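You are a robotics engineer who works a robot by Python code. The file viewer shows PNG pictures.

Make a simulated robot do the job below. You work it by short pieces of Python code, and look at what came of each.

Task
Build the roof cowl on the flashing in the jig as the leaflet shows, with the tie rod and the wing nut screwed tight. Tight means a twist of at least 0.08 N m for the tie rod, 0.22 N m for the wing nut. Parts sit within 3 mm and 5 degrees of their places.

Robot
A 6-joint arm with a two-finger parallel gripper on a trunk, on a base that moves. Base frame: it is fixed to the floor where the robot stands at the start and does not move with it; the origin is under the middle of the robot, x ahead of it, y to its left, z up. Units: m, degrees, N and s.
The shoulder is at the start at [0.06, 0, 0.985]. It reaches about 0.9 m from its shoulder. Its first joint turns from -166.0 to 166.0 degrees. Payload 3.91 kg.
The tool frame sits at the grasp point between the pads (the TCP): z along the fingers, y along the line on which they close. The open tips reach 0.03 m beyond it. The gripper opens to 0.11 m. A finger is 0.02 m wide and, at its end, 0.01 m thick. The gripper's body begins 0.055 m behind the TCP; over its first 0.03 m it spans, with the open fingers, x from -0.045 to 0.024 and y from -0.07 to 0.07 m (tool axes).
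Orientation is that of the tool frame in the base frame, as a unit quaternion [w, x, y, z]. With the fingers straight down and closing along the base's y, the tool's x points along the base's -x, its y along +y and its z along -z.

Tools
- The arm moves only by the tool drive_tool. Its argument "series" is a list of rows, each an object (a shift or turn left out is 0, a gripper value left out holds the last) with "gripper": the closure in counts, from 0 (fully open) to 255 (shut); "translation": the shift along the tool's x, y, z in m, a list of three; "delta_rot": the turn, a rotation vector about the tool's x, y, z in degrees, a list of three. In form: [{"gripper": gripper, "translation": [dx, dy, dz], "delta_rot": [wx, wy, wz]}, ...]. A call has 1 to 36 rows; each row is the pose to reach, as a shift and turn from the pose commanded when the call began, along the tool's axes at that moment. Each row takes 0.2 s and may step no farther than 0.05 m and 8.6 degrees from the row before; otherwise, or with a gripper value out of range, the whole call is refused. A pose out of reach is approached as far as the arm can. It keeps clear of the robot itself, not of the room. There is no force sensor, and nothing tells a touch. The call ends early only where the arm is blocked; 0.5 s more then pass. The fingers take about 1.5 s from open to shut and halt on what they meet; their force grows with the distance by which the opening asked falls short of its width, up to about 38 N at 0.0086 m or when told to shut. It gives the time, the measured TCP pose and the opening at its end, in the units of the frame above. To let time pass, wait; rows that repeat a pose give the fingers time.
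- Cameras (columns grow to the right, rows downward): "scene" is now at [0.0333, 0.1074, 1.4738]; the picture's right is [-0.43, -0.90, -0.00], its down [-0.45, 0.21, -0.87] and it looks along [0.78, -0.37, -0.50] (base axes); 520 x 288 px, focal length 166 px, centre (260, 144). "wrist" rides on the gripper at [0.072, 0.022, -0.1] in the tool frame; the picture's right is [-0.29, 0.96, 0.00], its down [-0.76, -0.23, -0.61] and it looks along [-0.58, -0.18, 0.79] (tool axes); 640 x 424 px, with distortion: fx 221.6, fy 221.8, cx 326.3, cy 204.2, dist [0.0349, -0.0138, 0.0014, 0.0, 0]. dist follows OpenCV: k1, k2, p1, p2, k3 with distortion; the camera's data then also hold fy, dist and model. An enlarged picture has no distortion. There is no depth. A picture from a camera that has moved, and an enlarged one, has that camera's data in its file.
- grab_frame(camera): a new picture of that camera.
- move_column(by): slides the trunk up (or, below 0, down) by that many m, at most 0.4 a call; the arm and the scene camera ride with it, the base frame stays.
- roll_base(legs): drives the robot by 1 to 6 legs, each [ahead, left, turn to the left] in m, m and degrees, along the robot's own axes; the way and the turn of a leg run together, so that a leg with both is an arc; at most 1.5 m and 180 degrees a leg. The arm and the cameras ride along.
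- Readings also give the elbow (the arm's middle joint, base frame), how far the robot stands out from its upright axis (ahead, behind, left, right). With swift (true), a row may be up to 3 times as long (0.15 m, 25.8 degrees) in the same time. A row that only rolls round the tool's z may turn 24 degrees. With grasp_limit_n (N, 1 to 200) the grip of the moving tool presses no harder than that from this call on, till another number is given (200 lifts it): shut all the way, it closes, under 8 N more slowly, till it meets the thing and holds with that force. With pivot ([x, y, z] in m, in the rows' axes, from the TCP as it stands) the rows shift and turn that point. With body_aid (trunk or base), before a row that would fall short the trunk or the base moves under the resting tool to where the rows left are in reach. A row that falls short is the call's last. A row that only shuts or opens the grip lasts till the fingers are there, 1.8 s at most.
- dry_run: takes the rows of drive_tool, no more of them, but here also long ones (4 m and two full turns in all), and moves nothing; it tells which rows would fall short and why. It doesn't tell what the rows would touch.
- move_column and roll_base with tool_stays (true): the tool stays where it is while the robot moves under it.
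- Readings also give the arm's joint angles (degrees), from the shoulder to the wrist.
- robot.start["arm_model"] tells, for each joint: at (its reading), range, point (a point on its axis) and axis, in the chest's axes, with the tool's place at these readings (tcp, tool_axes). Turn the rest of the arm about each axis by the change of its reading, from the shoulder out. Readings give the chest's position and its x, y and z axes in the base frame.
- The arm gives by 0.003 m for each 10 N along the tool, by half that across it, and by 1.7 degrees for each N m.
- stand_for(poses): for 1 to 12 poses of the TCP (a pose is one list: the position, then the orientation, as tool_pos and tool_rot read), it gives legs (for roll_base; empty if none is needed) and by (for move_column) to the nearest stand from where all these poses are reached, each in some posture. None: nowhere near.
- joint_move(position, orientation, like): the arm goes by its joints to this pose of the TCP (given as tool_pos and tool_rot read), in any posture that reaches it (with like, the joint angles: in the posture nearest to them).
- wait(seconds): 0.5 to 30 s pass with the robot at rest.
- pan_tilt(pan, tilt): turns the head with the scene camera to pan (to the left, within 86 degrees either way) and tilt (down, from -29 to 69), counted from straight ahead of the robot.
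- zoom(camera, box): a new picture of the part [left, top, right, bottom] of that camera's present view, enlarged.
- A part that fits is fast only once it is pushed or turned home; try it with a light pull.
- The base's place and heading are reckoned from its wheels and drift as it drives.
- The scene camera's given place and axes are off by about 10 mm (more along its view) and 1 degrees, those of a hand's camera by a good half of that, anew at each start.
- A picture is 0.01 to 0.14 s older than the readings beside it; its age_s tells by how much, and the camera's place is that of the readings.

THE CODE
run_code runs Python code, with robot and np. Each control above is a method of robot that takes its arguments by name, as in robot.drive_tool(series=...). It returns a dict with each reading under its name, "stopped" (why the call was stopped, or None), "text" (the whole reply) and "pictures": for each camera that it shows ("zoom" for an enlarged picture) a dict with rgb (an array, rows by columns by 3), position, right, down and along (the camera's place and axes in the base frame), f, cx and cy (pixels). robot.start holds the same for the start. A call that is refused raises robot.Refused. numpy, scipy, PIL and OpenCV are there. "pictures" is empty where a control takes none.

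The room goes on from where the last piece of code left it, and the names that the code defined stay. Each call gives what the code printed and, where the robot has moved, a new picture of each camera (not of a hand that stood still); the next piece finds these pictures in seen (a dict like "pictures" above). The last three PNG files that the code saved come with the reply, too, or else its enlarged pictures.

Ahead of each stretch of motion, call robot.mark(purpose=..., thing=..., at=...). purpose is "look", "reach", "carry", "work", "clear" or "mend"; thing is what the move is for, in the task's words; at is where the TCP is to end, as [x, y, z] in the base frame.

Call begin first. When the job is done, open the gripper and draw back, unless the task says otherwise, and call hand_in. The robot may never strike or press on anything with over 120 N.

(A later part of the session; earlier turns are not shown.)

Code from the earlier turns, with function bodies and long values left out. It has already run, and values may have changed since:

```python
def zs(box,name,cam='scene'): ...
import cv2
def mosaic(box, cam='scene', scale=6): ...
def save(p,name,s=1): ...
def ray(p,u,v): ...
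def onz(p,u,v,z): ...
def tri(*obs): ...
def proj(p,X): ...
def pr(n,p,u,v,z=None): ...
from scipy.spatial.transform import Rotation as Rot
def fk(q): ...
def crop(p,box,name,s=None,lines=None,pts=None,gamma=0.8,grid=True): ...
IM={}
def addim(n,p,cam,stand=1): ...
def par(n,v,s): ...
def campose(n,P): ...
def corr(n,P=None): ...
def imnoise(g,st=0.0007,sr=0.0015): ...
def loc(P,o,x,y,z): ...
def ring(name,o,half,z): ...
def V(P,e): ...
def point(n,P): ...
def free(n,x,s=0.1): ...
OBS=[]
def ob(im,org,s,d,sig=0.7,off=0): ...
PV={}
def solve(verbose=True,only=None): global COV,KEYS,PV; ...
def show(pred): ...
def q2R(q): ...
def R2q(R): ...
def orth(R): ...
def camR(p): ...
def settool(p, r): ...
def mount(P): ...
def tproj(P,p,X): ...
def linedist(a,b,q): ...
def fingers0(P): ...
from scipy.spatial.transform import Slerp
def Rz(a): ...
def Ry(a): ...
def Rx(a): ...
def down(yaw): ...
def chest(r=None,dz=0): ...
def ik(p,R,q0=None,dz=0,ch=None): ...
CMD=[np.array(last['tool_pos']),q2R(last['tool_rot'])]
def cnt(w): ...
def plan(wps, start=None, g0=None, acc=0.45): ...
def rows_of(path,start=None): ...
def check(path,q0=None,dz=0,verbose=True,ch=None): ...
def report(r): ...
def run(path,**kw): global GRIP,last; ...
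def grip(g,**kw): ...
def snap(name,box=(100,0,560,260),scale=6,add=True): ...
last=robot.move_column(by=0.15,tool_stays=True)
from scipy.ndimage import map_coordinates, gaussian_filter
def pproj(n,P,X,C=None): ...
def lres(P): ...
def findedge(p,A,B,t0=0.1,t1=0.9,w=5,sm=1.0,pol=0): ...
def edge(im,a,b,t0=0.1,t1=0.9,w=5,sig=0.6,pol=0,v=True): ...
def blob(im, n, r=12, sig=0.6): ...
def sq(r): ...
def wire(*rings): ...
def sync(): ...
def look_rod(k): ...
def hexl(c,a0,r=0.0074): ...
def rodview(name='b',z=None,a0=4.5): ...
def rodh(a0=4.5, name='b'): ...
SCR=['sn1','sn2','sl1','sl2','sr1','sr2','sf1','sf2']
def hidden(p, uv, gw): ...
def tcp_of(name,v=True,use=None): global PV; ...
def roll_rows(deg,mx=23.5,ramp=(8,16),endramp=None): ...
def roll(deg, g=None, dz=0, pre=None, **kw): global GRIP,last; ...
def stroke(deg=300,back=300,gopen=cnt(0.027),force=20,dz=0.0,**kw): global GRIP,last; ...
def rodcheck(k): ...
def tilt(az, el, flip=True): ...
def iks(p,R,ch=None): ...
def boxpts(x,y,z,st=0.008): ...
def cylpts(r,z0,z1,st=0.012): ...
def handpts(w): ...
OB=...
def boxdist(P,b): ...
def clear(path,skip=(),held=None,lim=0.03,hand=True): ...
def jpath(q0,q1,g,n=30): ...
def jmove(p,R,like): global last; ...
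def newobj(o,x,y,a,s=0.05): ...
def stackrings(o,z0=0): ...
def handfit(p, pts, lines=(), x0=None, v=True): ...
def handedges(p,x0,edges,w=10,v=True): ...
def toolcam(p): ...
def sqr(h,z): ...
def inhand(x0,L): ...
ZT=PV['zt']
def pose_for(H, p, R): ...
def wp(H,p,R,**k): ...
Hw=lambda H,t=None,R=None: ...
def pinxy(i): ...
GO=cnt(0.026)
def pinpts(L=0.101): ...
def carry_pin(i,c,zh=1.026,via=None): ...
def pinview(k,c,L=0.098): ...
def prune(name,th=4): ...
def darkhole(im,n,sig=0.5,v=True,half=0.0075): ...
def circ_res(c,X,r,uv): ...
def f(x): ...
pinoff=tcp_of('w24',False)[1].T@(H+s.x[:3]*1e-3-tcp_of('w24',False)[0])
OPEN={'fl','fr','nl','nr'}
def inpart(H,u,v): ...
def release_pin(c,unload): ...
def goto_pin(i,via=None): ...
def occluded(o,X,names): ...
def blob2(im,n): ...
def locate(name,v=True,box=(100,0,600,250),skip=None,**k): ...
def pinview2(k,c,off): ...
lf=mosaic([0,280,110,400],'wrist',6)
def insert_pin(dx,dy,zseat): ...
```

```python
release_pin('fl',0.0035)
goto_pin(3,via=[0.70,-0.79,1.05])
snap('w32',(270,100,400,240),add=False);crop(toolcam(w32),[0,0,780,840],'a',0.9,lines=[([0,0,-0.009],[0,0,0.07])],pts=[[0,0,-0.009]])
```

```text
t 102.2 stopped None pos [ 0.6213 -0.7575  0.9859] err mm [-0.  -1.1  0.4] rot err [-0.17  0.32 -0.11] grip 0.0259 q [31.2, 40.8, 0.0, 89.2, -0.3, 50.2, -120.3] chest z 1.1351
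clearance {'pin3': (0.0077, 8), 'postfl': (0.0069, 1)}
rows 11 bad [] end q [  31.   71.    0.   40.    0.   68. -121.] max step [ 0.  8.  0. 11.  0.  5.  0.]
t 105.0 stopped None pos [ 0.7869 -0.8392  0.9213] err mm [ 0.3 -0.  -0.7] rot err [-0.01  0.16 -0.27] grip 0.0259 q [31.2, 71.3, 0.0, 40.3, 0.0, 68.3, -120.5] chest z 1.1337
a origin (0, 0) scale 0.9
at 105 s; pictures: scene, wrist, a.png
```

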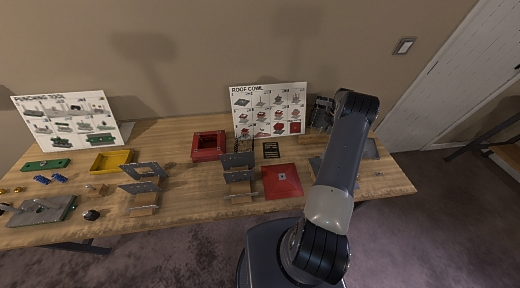

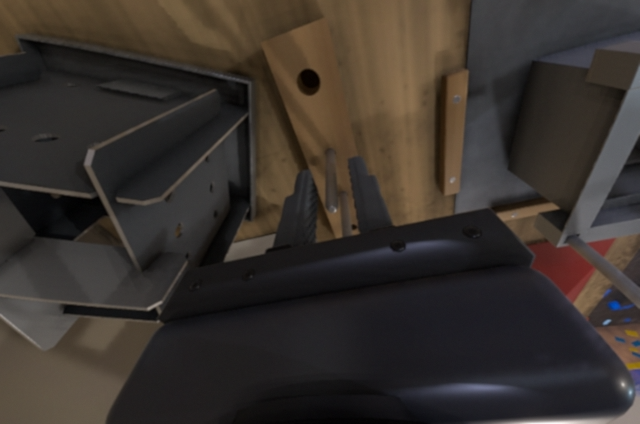

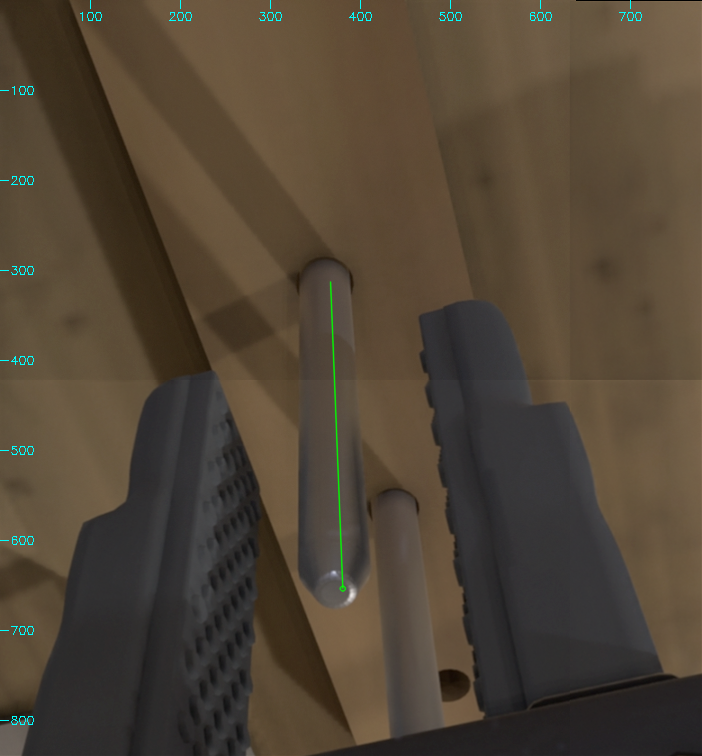

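```python
grip(255); assert 0.005<last['grip_width']<0.013
H=carry_pin(3,'nr',zh=1.02,via=[0.73,-0.862,1.042]); d=pinview2('w33','nr',pinoff)
```

```text
t 105.7 stopped None pos [ 0.7871 -0.8394  0.9214] err mm [ 0.5 -0.2 -0.6] rot err [-0.01  0.16 -0.27] grip 0.0066 q [31.2, 71.4, 0.0, 40.2, 0.0, 68.4, -120.5] chest z 1.1337
clearance {'stove': (0.0248, 0), 'stack': (0.0086, 11), 'tube': (0.0125, 11)}
rows 12 bad [] end q [  53.   35.    0.   91.    0.   54. -142.] max step [4. 6. 0. 9. 0. 4. 4.]
t 108.7 stopped None pos [ 0.5108 -0.8813  1.0219] err mm [-0.4 -0.7  1.9] rot err [-0.01  0.16 -0.27] grip 0.0066 q [52.7, 35.3, 0.0, 90.9, -0.1, 53.8, -142.0] chest z 1.1347
w33 tcp by picture [ 0.5103 -0.881   1.0207] minus cmd mm [-0.9 -0.4  0.7] rot [-0.04  0.12 -0.17] ['sn1', 'sn2', 'sr1', 'sr2', 'fr'] res 2.3
end-hole mm [-1.   -0.8  16.23]
a origin (1289, 733) scale 5
b origin (312, 251) scale 12
at 109 s; pictures: scene, wrist, a.png, b.png
```

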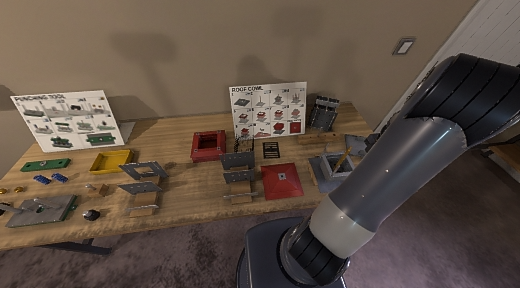

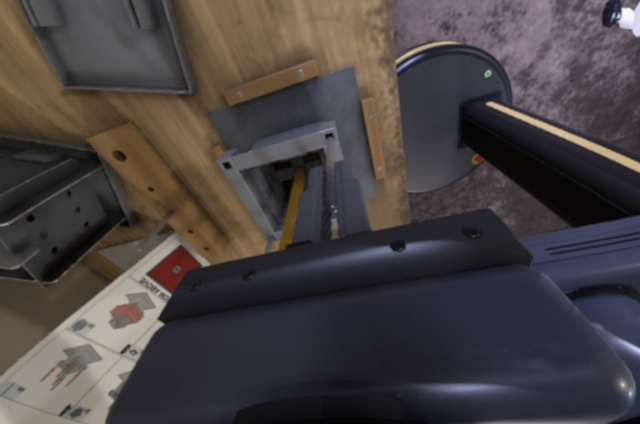

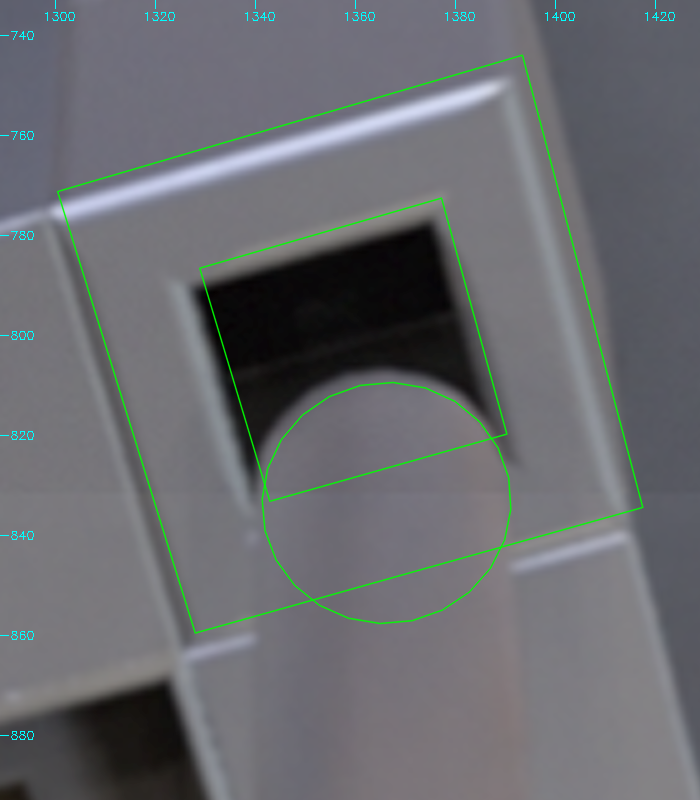

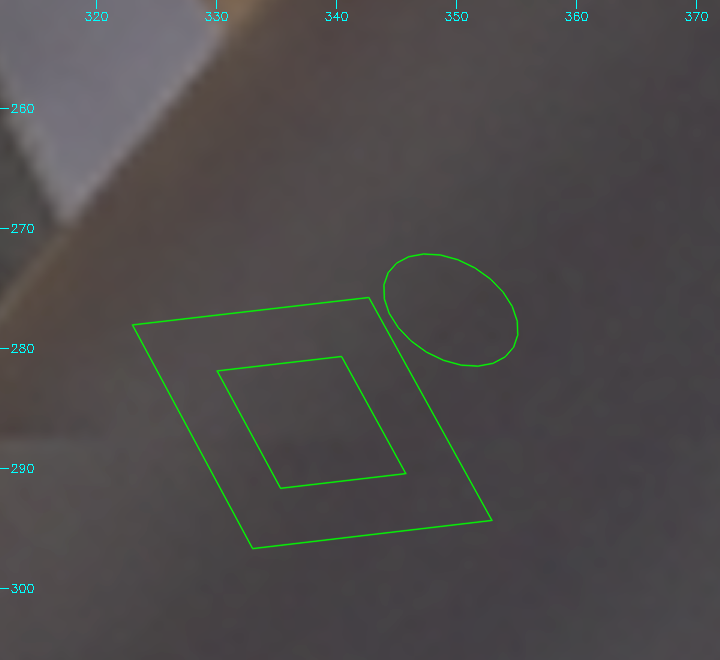

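```python
insert_pin(0.0011,0.0015,0.9855)
d2=pinview2('w34','nr',pinoff);crop(toolcam(w34),[1260,760,1500,1300],'b',1.5,pts=[[0,0,-0.009]])
```

```text
t 109.9 stopped None pos [ 0.5129 -0.8799  0.9982] err mm [ 0.6 -0.8  0.7] rot err [-0.01  0.16 -0.27] grip 0.0066 q [52.4, 37.8, 0.0, 91.7, -0.1, 50.6, -141.6] chest z 1.1347
t 110.8 stopped None pos [ 0.5115 -0.8786  0.9868] err mm [-0.8  0.5  4.3] rot err [ 0.07  0.25 -0.27] grip 0.0066 q [52.4, 39.2, 0.0, 91.9, -0.1, 49.0, -141.6] chest z 1.135
w34 tcp by picture [ 0.5118 -0.8792  0.9863] minus cmd mm [-0.5 -0.1  3.8] rot [ 0.05  0.19 -0.19] ['sn1', 'sn2', 'sr1', 'sr2', 'fr'] res 2.7
end-hole mm [  0.33   1.21 -18.11]
a origin (1298, 802) scale 5
b origin (312, 251) scale 12
b origin (1260, 760) scale 1.5
at 111 s; pictures: scene, wrist, a.png, b.png
```

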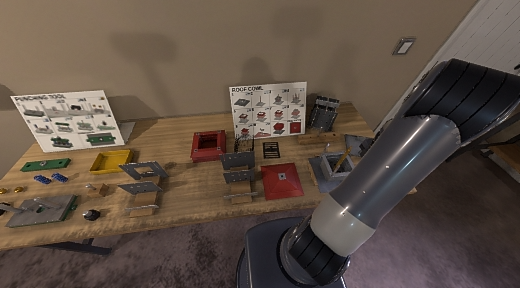

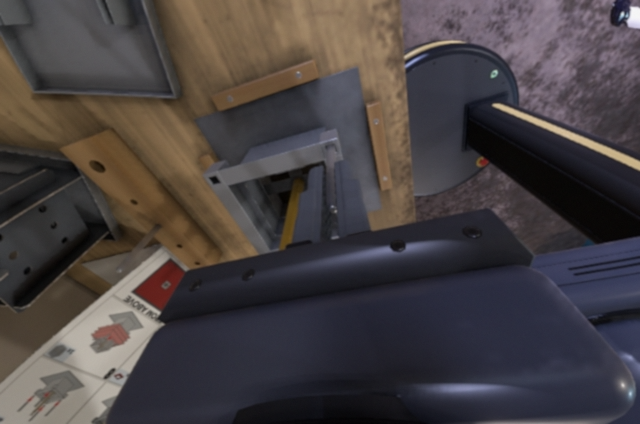

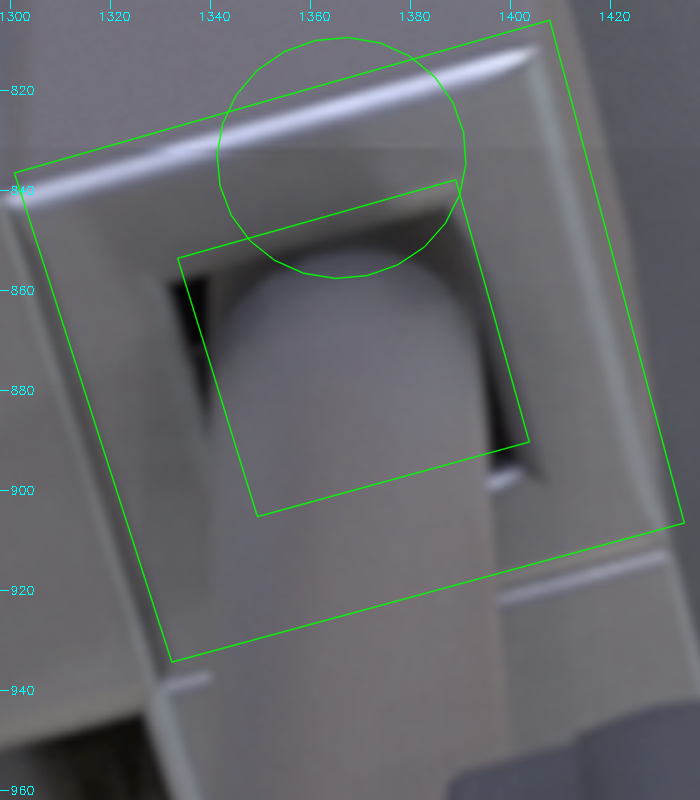

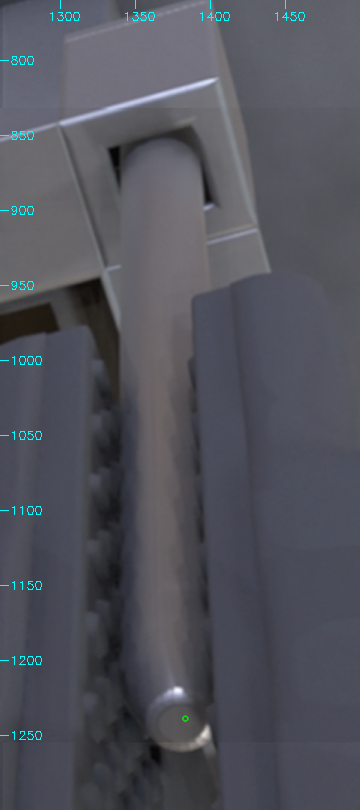

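```python
release_pin('nr',0.0038)
goto_pin(2,via=[0.64,-0.872,1.052])
snap('w35',(270,100,400,240),add=False);crop(toolcam(w35),[0,0,780,840],'c',0.7,lines=[([0,0,-0.009],[0,0,0.07])],pts=[[0,0,-0.009]])
grip(255); assert 0.005<last['grip_width']<0.013
H=carry_pin(2,'fr',zh=1.02,via=[0.745,-0.815,1.045]); d=pinview2('w36','fr',pinoff)
```

```text
t 111.5 stopped None pos [ 0.5112 -0.8792  0.9869] err mm [-1.1 -0.1  0.6] rot err [ 0.16  0.17 -0.11] grip 0.0258 q [52.3, 39.1, 0.0, 92.0, -0.1, 49.1, -141.5] chest z 1.1346
clearance {'rod': (0.0088, 0), 'pin2': (0.0088, 13), 'postnr': (0.0076, 1)}
rows 14 bad [] end q [  28.   68.    0.   48.    0.   64. -117.] max step [4. 5. 0. 6. 0. 4. 4.]
t 114.7 stopped None pos [ 0.7847 -0.7961  0.9216] err mm [ 1.1 -1.5 -0.4] rot err [-0.09  0.24 -0.11] grip 0.0258 q [27.8, 68.0, 0.0, 47.3, 0.0, 64.8, -117.0] chest z 1.1341
c origin (0, 0) scale 0.7
t 115.5 stopped None pos [ 0.7848 -0.7963  0.9216] err mm [ 1.2 -1.7 -0.4] rot err [-0.01  0.32 -0.11] grip 0.0067 q [27.8, 68.1, 0.0, 47.2, 0.0, 64.9, -117.0] chest z 1.1341
clearance {'stack': (0.0086, 9), 'tube': (0.0123, 9)}
rows 10 bad [] end q [  43.   45.    0.   73.    0.   62. -132.] max step [4. 5. 0. 6. 0. 3. 4.]
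t 117.9 stopped None pos [ 0.6273 -0.8732  1.0187] err mm [ 0.5  0.1 -1.3] rot err [ 0.07  0.25 -0.03] grip 0.0067 q [42.6, 45.6, 0.0, 72.9, -0.1, 61.8, -131.8] chest z 1.1341
w36 tcp by picture [ 0.6266 -0.8732  1.0183] minus cmd mm [-0.2  0.1 -1.7] rot [ 0.11  0.28 -0.12] ['sn1', 'sn2', 'sr1', 'sr2', 'sf2'] res 0.4
end-hole mm [-0.58  0.02 13.83]
a origin (1291, 733) scale 5
b origin (246, 128) scale 12
at 118 s; pictures: scene, wrist, c.png, a.png, b.png
```

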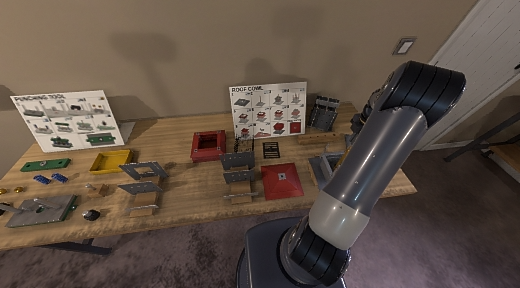

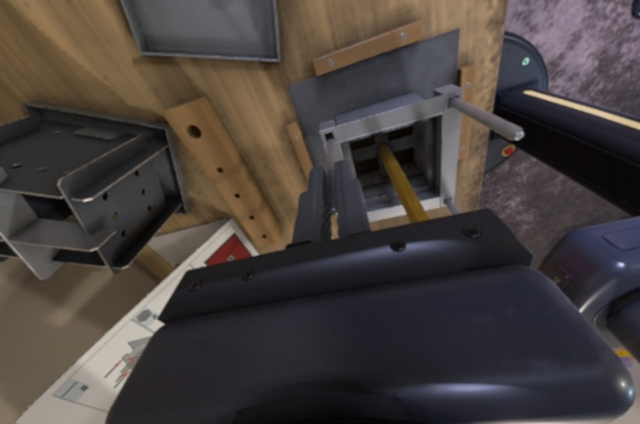

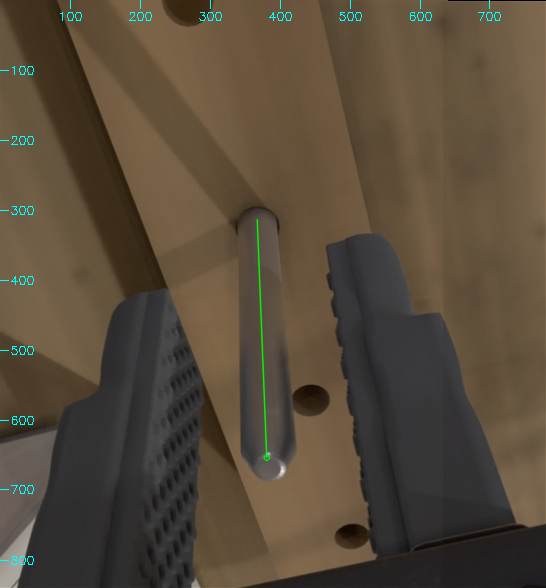

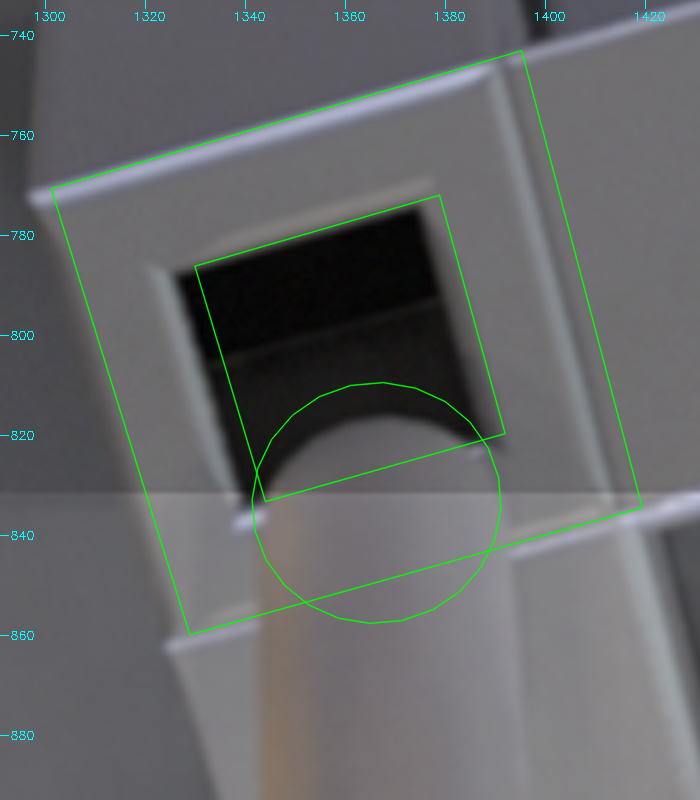

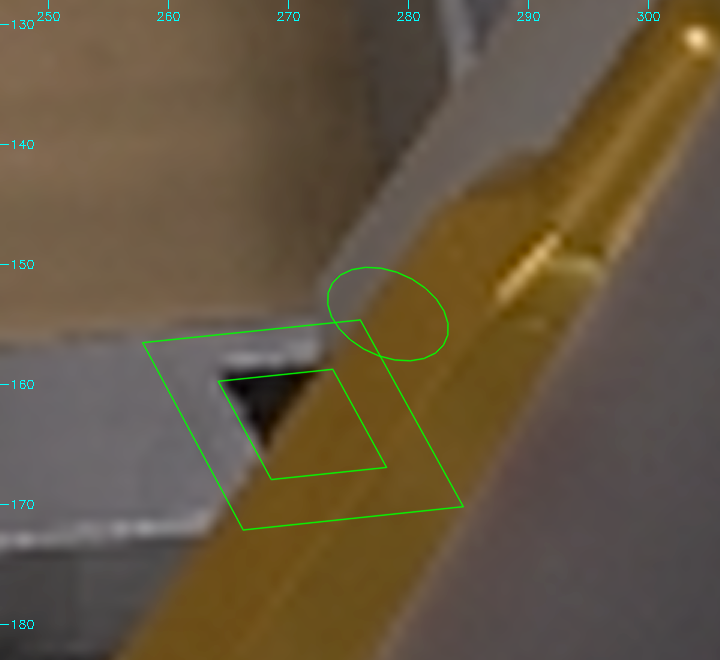

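```python
insert_pin(0.0011,-0.0008,0.986)
d2=pinview2('w37','fr',pinoff);crop(toolcam(w37),[1260,760,1500,1300],'b',1.5,pts=[[0,0,-0.009]])
```

```text
t 119.2 stopped None pos [ 0.6284 -0.8746  0.9985] err mm [ 0.5 -0.5  0.5] rot err [ 0.15  0.33 -0.03] grip 0.0067 q [42.6, 47.7, 0.0, 73.1, 0.0, 59.5, -131.9] chest z 1.1341
t 120.1 stopped None pos [ 0.6279 -0.8746  0.9869] err mm [ 0.  -0.5  3.9] rot err [-0.08  0.08 -0.11] grip 0.0067 q [42.5, 48.7, 0.0, 73.8, -0.1, 57.5, -131.7] chest z 1.1347
w37 tcp by picture [ 0.628  -0.8741  0.9864] minus cmd mm [0.1 0.  3.4] rot [-0.1   0.06 -0.14] ['sr1', 'sr2', 'sf2'] res 0.3
end-hole mm [  1.21  -1.22 -18.03]
a origin (1307, 815) scale 5
b origin (246, 128) scale 12
b origin (1260, 760) scale 1.5
at 120 s; pictures: scene, wrist, a.png, b.png
```

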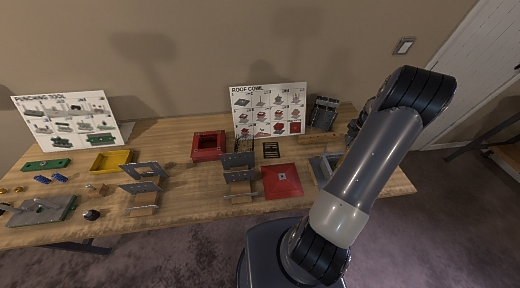

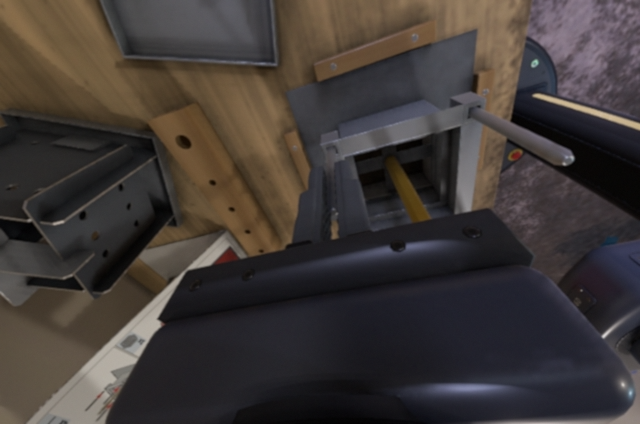

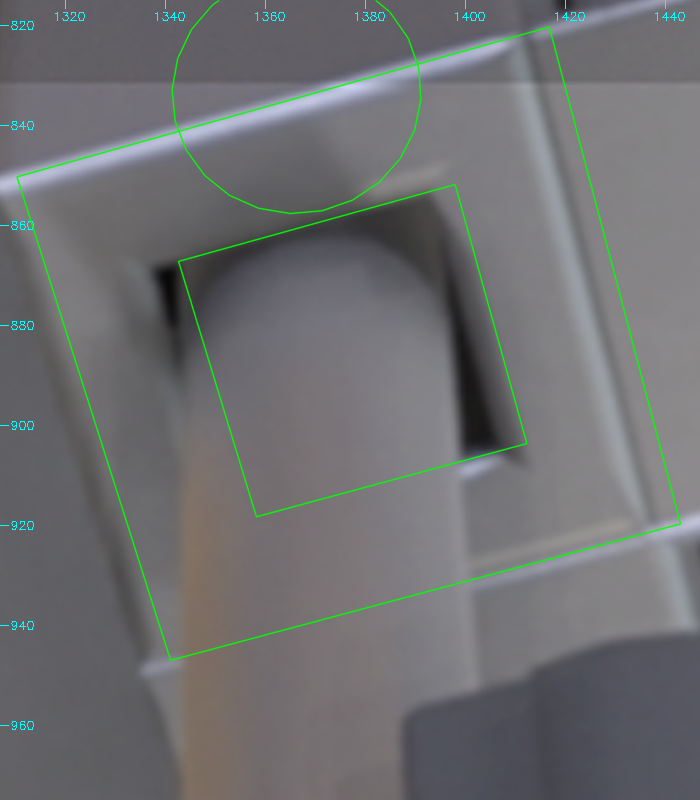

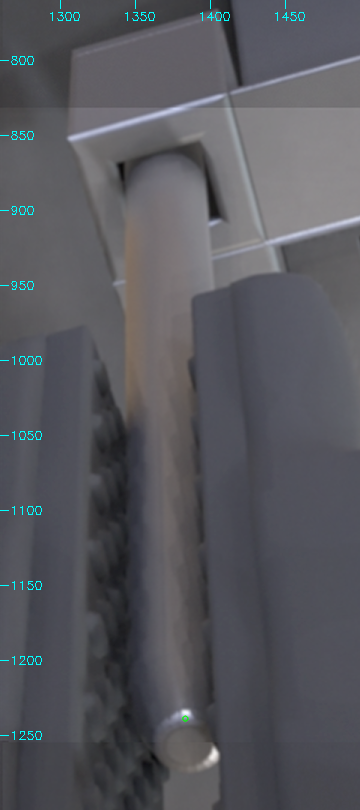

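```python
def lgrip(tilt_deg,t):
    # tool pose in the louvre's frame (origin at the middle of its flat top), on its near (-x) side; t = tip depth below the outer rim
    R=Ry(-tilt_deg)@down(-90);a=np.array([-0.05,0,-0.0005]);b=np.array([-0.0877,0,-0.0185]);y=R[:,1];z=R[:,2]
    mid=(a+b)/2;tcp=y*(mid@y)+z*(max(a@z,b@z)+t-0.03);return tcp,R,abs((a-b)@y)
def Hof(tcp,R): return (R.T,-R.T@tcp)
def lpts():
    P=[]
    for r,z in[(0.05,0),(0.058,0),(0.066,0),(0.077,-0.009),(0.0877,-0.018)]:
        for k in range(4): P+=[Rz(90*k)@[r,s,z] for s in np.linspace(-r,r,25)]
    for sx in(1,-1):
        for sy in(1,-1): P+=list(boxpts((.05,.066),(.05,.066),(-.024,0))*[sx,sy,1])
    return np.array(P)
LP=lpts();La=np.degrees(PV['La']);ZT=PV['zt']
def ltop(k): return loc(PV,'L',0,0,0.024*k)
tcpL,RL,wL=lgrip(20,0.008);HL=Hof(tcpL,RL);print(tcpL,wL)
pg,Rg=pose_for(HL,ltop(3),Rz(La));GL=cnt(0.058)
H=point('Thole.fr',PV);OB['postfr']=(H[0],H[1],0,0.004,0.004,ZT+0.09,0.997)
s=CMD[0]+[0,0,0.0034]
wps=[dict(p=np.r_[s[:2],1.075],v=0.15,b=0.03),dict(p=[0.66,-0.62,1.10],R=down(25),g=GL,b=0.1),dict(p=[0.66,-0.30,1.08],R=Slerp([0,1],Rot.from_matrix([down(-60),Rg]))(0.4).as_matrix(),b=0.08),dict(p=pg-Rg[:,2]*0.11,R=Rg,b=0.04),dict(p=pg-Rg[:,2]*0.045,v=0.15)]
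path=plan(wps,start=(s,CMD[1]),g0=GO);clear(path,lim=0.05);Q,bad=check(path)
clear([(pg,Rg,GL)],lim=0.05)
T0=loc(PV,'T',0,0,0.0915)
for k,(tl,t) in zip((1,2,3),((20,0.008),(20,0.008),(0,0.005))):
    a,b,w=lgrip(tl,t);p,R=pose_for(Hof(a,b),T0+[0,0,0.024*k],Rz(3.6));clear([(p,R,GL)]);print(ik(p,R,[50,40,0,100,20,40,40]))
```

```text
[-0.0757 -0.      0.0093] 0.04158277438349077
clearance {'tall': (0.0302, 29), 'louv': (0.0239, 29), 'rod': (0.0112, 0), 'postfr': (0.0077, 0)}
rows 30 bad [] end q [-39.  55.   0.  73. -21.  38. 145.] max step [ 5.  4.  0.  3.  6.  5. 14.]
clearance {'table': (0.0403, 0), 'tall': (0.0278, 0), 'louv': (-0.0083, 0)}
clearance {'rod': (0.0209, 0), 'stack': (0.0151, 0), 'tube': (0.0166, 0), 'postnl': (0.0298, 0), 'postnr': (0.0131, 0)}
(array([ 58.2117,  37.6318,   0.    , 111.9797,  42.3911,  25.2999,
        -5.1161]), True)
clearance {'rod': (0.0209, 0)}
(array([ 58.2146,  33.6998,   0.    , 111.8025,  37.1997,  28.4626,
         0.6984]), True)
clearance {'rod': (0.0062, 0)}
(array([ 48.6625,  33.4919,   0.    , 102.0825,   0.0533,  44.4262,
        42.2766]), True)
at 120 s; pictures: none, as the robot has not moved
```

```python
release_pin('fr',0.0034)
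robot.mark(purpose='reach',thing='louvre',at=[float(x) for x in pg])
path=plan(wps);Q,bad=check(path);assert not bad
run(path)
snap('w38',(100,0,600,260)); imnoise('w38',0.0008,0.001)
crop(corr('w38'),[0,0,3000,1560],'a',0.5,lines=wire('lin','lflat','lrim3'))
def asmview(name='b',extra=[],z=0.9955):
    m=mosaic([300,125,386,200]);addim('mt',m,'s');m['grp']='m4';cs=corr('mt')
    crop(cs,[90,40,430,380],name,3.2,lines=wire('Tout','Aplate')+extra,pts=[np.r_[point('Thole.'+c,PV)[:2],z] for c in('fl','fr','nl','nr')]+[np.r_[PV['Ax'],PV['Ay'],1.041]]);return m
m14=asmview()
```

```text
t 120.8 stopped None pos [ 0.6277 -0.875   0.9872] err mm [-0.2 -0.9  0.8] rot err [-0.25  0.07 -0.19] grip 0.0258 q [42.6, 48.6, 0.0, 73.9, -0.2, 57.6, -131.8] chest z 1.1345
rows 30 bad [] end q [-39.  55.   0.  73. -21.  38. 145.] max step [ 5.  4.  0.  3.  6.  5. 14.]
t 128.1 stopped None pos [ 0.6676 -0.181   0.9394] err mm [ 1.7  0.3 -3.2] rot err [-0.04  0.11 -0.08] grip 0.0581 q [-39.5, 55.4, 0.0, 73.0, -21.1, 37.9, 145.2] chest z 1.1339
a origin (0, 0) scale 0.5
b origin (90, 40) scale 3.2
at 128 s; pictures: scene, wrist, a.png, b.png
```

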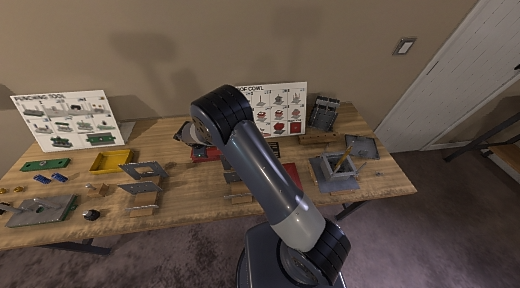

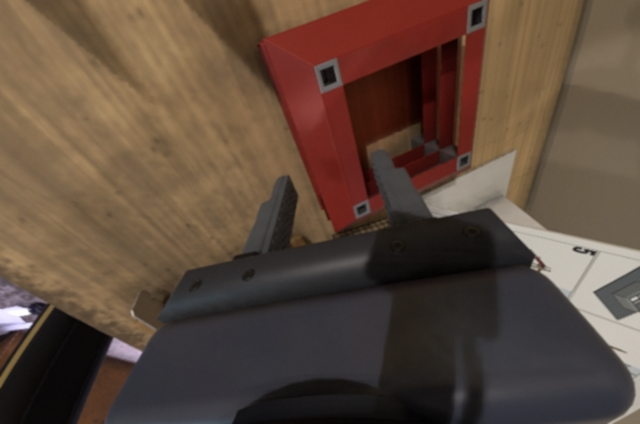

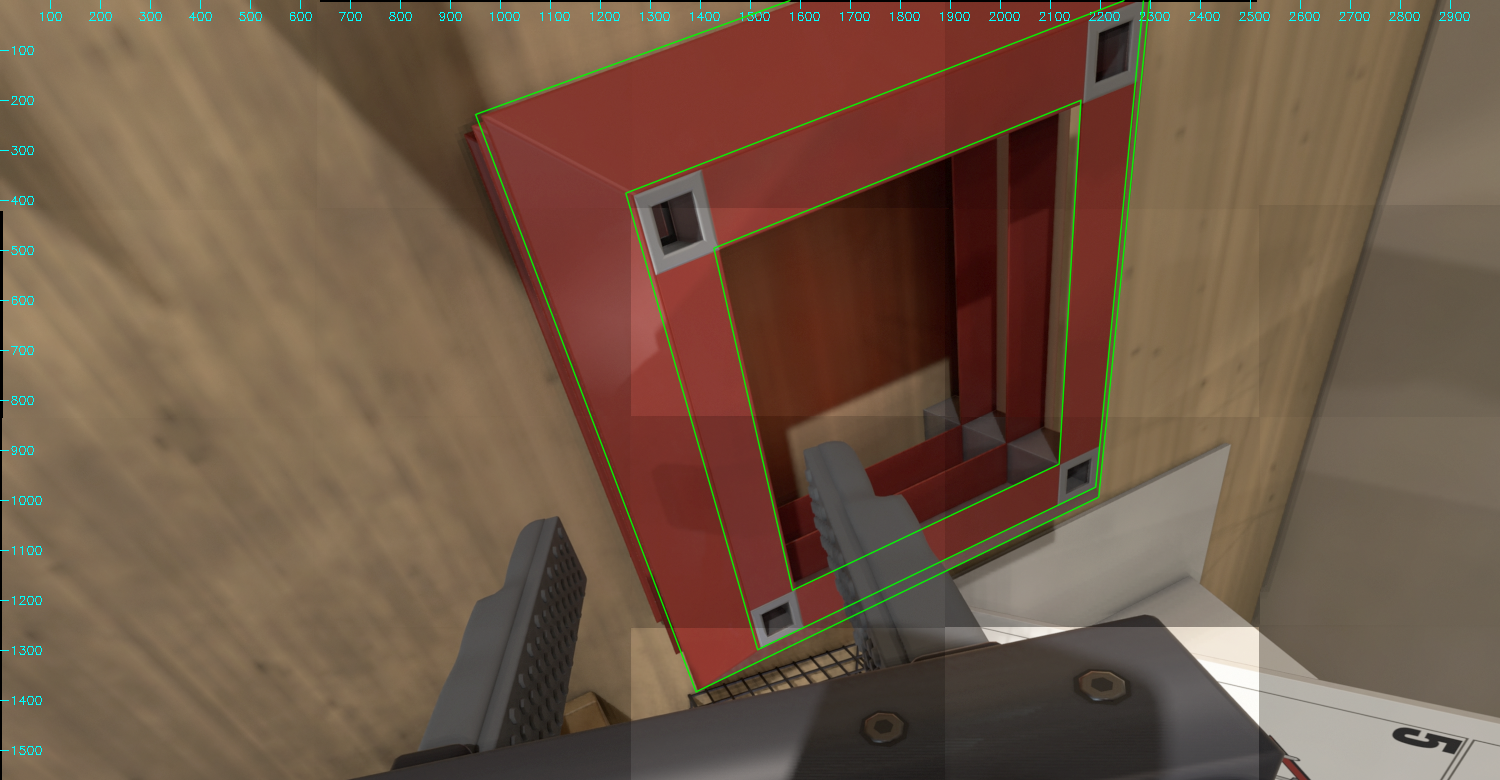

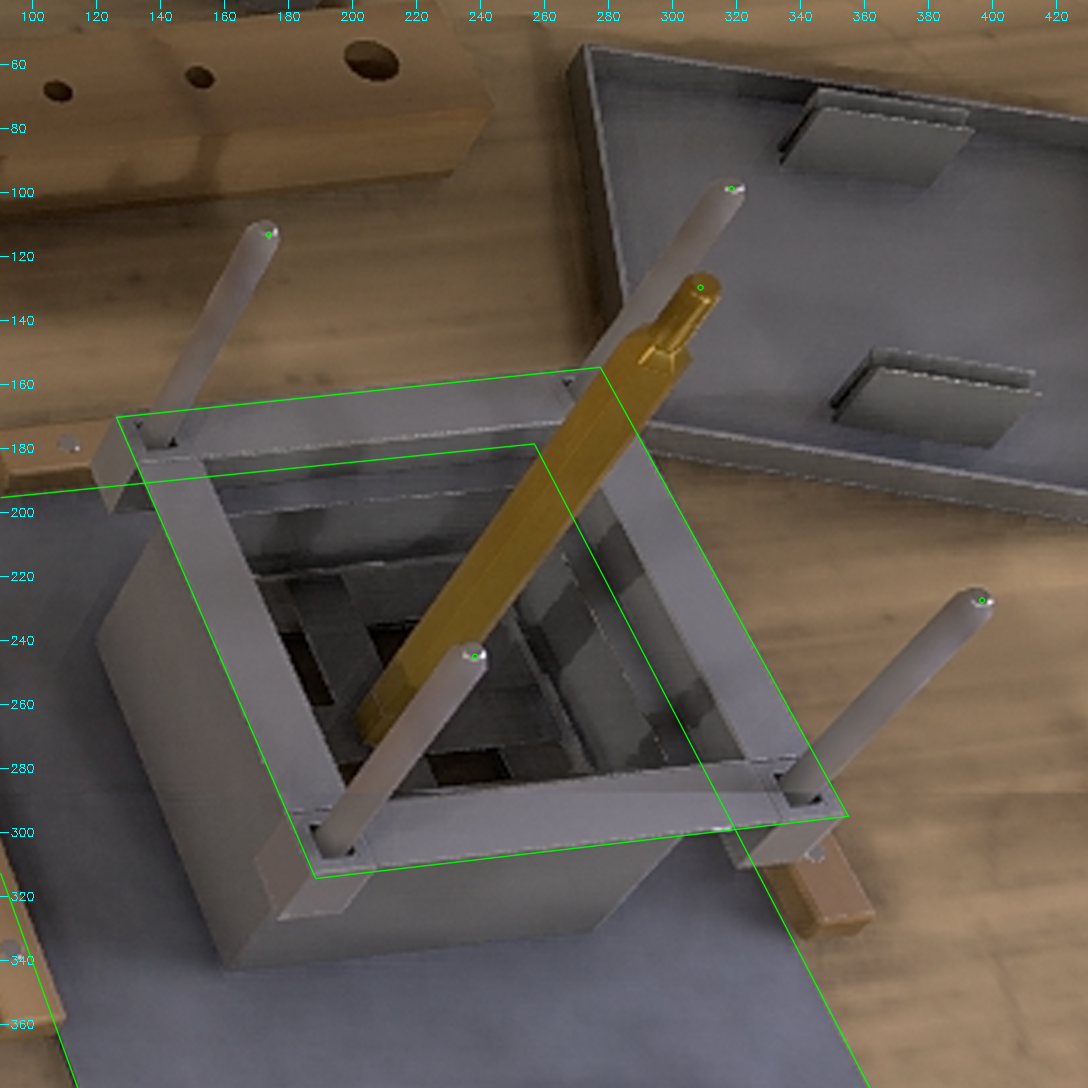

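```python
for c in('fl','fr','nl','nr'):
    r_=darkhole('w38','lhole.'+c)
    if r_: OBS.append(('w38','lhole.'+c,*r_[0],2))
imnoise('w38',0.0012,0.0012)
solve(False)
edge('w38','lrim3.nl','lrim3.nr',0.05,0.35,w=8,sig=1);edge('w38','lin.nl','lin.nr',0.05,0.9,w=6,sig=1);edge('w38','lin.nl','lin.fl',0.05,0.7,w=6,sig=1);edge('w38','lrim3.nl','lrim3.fl',0.03,0.35,w=8,sig=1)
solve();show(lambda k:k[0]=='L' or k=='zt' or k[:3]=='w38');tcp_of('w38')
La=np.degrees(PV['La']);pg,Rg=pose_for(HL,ltop(3),Rz(La))
crop(corr('w38'),[1220,300,1480,580],'b',3,lines=wire('lin','lflat'),gamma=0.5)
off=tcp_of('w38',False)[0]-CMD[0];print(off)
run([dict(p=pg-off*0.7,R=Rg,v=0.08)])
snap('w39',(100,0,600,260),add=False)
LW=sqr(.05,0)+sqr(.066,0)+sqr(.0877,-.018)
crop(toolcam(w39),[0,0,3000,1560],'a',0.5,lines=inhand(HL,LW))
```

```text
hole w38 lhole.fr [ 0.9 -0.7] side mm 9.24
  hole w38 lhole.nl [11.4  2.2] side mm 9.5
  hole w38 lhole.nr [ 5.2 -5.3] side mm 8.97
  w38 lrim3.nl-lrim3.nr off -1.2 inl 0.93 str 4.7 True
  w38 lin.nl-lin.nr off -0.0 inl 1.00 str 14.3 True
  w38 lin.nl-lin.fl off 2.5 inl 1.00 str 16.6 True
  w38 lrim3.nl-lrim3.fl off 1.0 inl 1.00 str 17.6 True
rms 0.5631860638557848
zt=0.8190±0.0005, Lx=0.7572±0.0006, Ly=-0.1750±0.0004, La=0.0684±0.0013, Lp=0.0580±0.0001, Lo=0.0876±0.0002, Li=0.0498±0.0001, Lf=0.0661±0.0002, Lh=0.0240±0.0001, Lrz=0.0175±0.0003, w38_t0=-0.0011±0.0006, w38_r0=-0.0005±0.0012, w38_t1=0.0005±0.0006, w38_r1=0.0004±0.0012, w38_t2=0.0009±0.0005, w38_r2=0.0010±0.0011
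w38 tcp by picture [ 0.6666 -0.1805  0.9404] minus cmd mm [ 0.6  0.8 -2.2] rot [-0.08  0.07  0.  ] None res 1.4
b origin (1220, 300) scale 3
[ 0.0006  0.0008 -0.0022]
t 129.4 stopped None pos [ 0.6805 -0.1803  0.9022] err mm [-0.7  0.4  0.4] rot err [-0.04  0.11  0.02] grip 0.0581 q [-38.4, 60.8, 0.0, 70.1, -22.0, 35.3, 145.5] chest z 1.1339
a origin (0, 0) scale 0.5
at 129 s; pictures: scene, wrist, b.png, a.png
```

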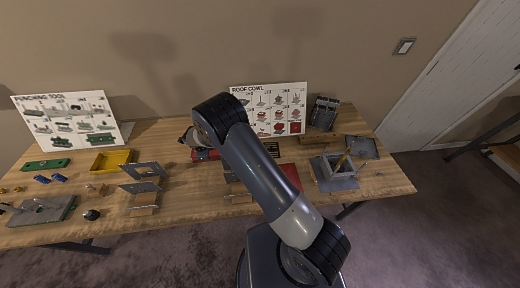

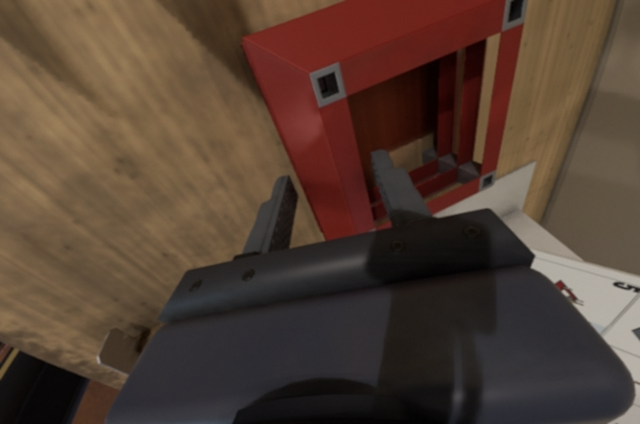

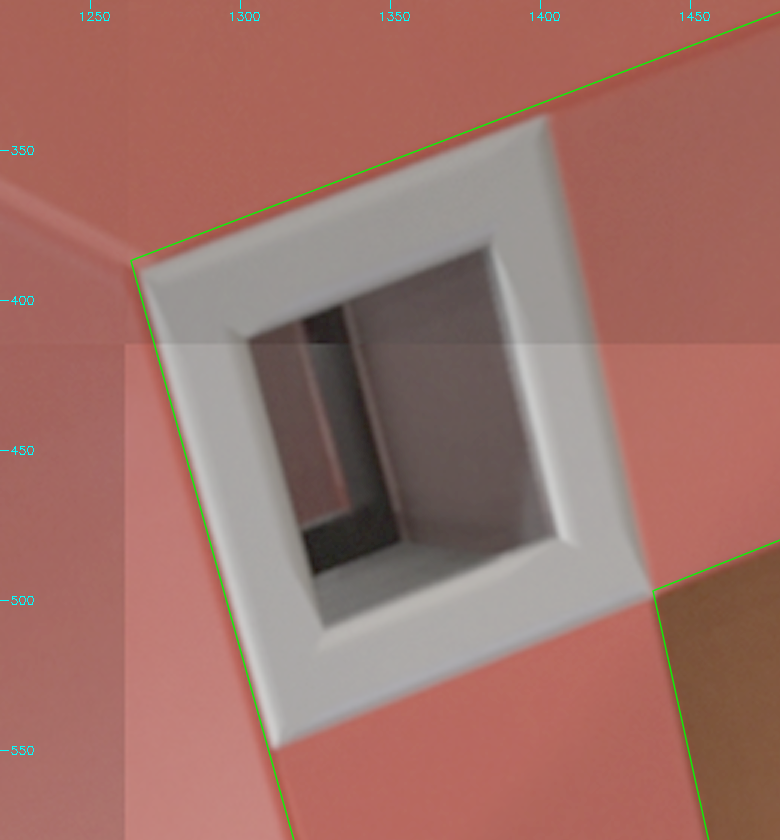

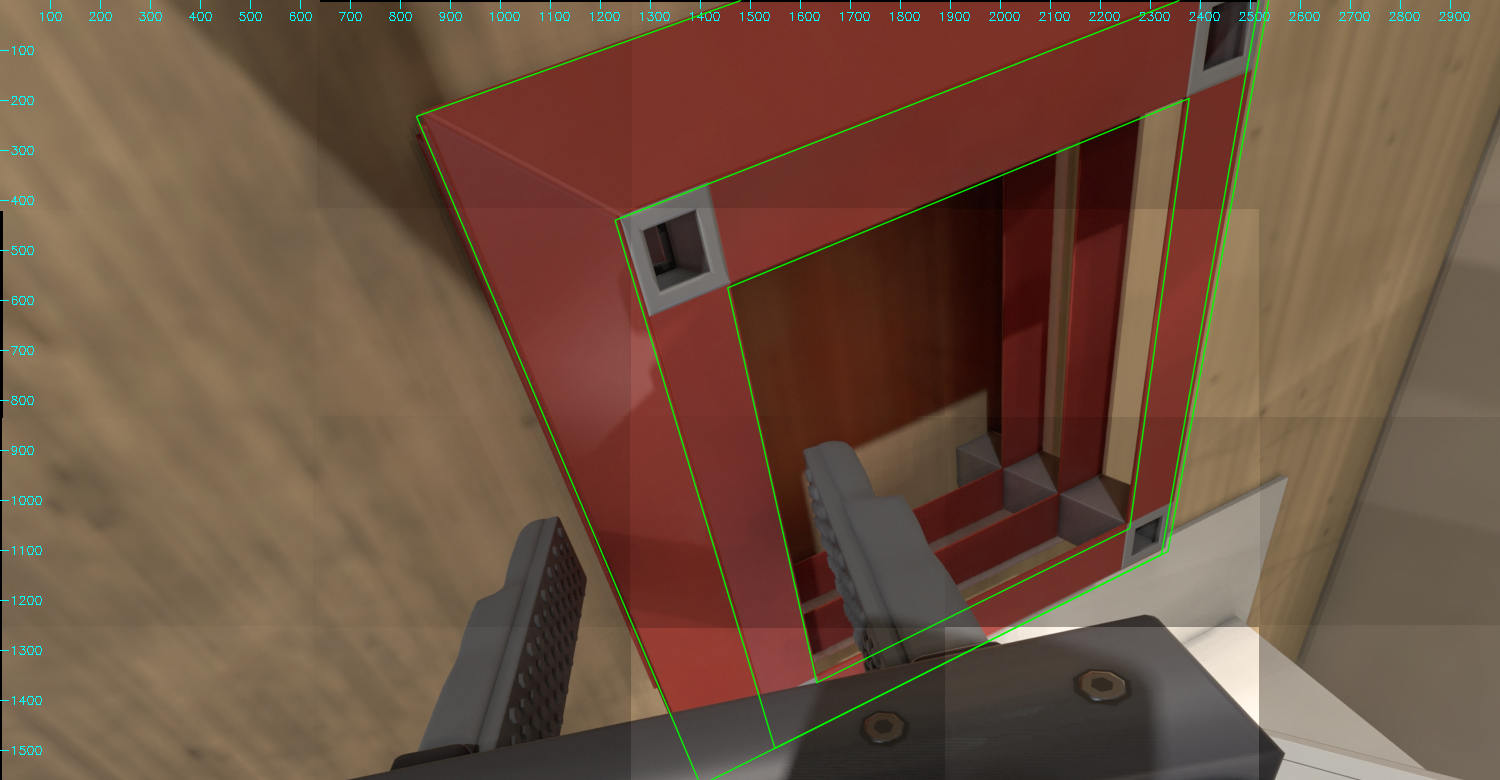

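```python
def handhole(p,H,X,half=0.0073):
    tc=toolcam(p);Q=np.array([proj(tc,H[0]@(X+[sx*half,sy*half,0])+H[1]) for sx,sy in((1,1),(1,-1),(-1,-1),(-1,1))])
    x0,y0=np.floor(Q.min(0)).astype(int)-1;x1,y1=np.ceil(Q.max(0)).astype(int)+1
    if x0<0 or y0<0 or x1>=p['rgb'].shape[1] or y1>=p['rgb'].shape[0]: return
def lfit(p,H,w=25,v=False):
    # louvre in hand from its edges
    E=[([-.0877,.08,-.018],[-.0877,-.0877,-.018],0.0,0.75),([-.0877,.0877,-.018],[.0,.0877,-.018],0.05,0.6),
       ([-.0498,.0498,0],[-.0498,-.0498,0],0.05,0.7),([-.0498,.0498,0],[.0498,.0498,0],0.05,0.9),([.0498,.0498,0],[.0498,-.0498,0],0.1,0.9),([.066,.05,0],[.066,-.05,0],0.15,0.9)]
    for ww in(w,7,4):
        L=handedges(p,H,E[:5],ww,v=(v and ww==4));H2=handfit(p,[],L,H,v=False);H=H2
    return H
def hdiff(H,H0):
    print('in hand vs plan: shift mm',(H0[0].T@(H[1]-H0[1])*1000).round(1),'rot deg',np.degrees(Rot.from_matrix(H0[0].T@H[0]).as_rotvec()).round(2))
grip(255,grasp_limit_n=28)
assert 0.036<last['grip_width']<0.046
robot.mark(purpose='carry',thing='louvre',at=[0.49,-0.824,0.944])
run([dict(p=CMD[0]+[0,0,0.04],v=0.1)])
snap('w40',(100,0,600,260),add=False)
Hh=lfit(w40,HL,v=True);hdiff(Hh,HL)
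crop(toolcam(w40),[0,0,3000,1560],'a',0.5,lines=inhand(Hh,LW))
```

```text
t 130.9 stopped None pos [ 0.6802 -0.1802  0.9024] err mm [-1.   0.5  0.6] rot err [-0.12  0.03  0.01] grip 0.0413 q [-38.4, 60.8, 0.0, 70.1, -22.0, 35.5, 145.5] chest z 1.1339
t 132.0 stopped None pos [ 0.6814 -0.1811  0.9425] err mm [ 0.2 -0.4  0.7] rot err [-0.21  0.27 -0.  ] grip 0.0413 q [-38.3, 56.4, 0.0, 70.4, -19.7, 39.4, 142.7] chest z 1.1339
  edge [-0.0877  0.08   -0.018 ] [-0.0877 -0.0877 -0.018 ] off -4.0 inl 0.80 str 1.5
  edge [-0.0877  0.0877 -0.018 ] [ 0.      0.0877 -0.018 ] off 0.0 inl 1.00 str 18.3
  edge [-0.0498  0.0498  0.    ] [-0.0498 -0.0498  0.    ] off -3.9 inl 0.68 str 7.2
  edge [-0.0498  0.0498  0.    ] [0.0498 0.0498 0.    ] off 0.0 inl 0.97 str 14.5
  edge [0.0498 0.0498 0.    ] [ 0.0498 -0.0498  0.    ] off 0.0 inl 0.97 str 26.3
in hand vs plan: shift mm [ 0.6  0.3 -1.8] rot deg [0.21 0.07 0.  ]
a origin (0, 0) scale 0.5
at 132 s; pictures: scene, wrist, a.png
```

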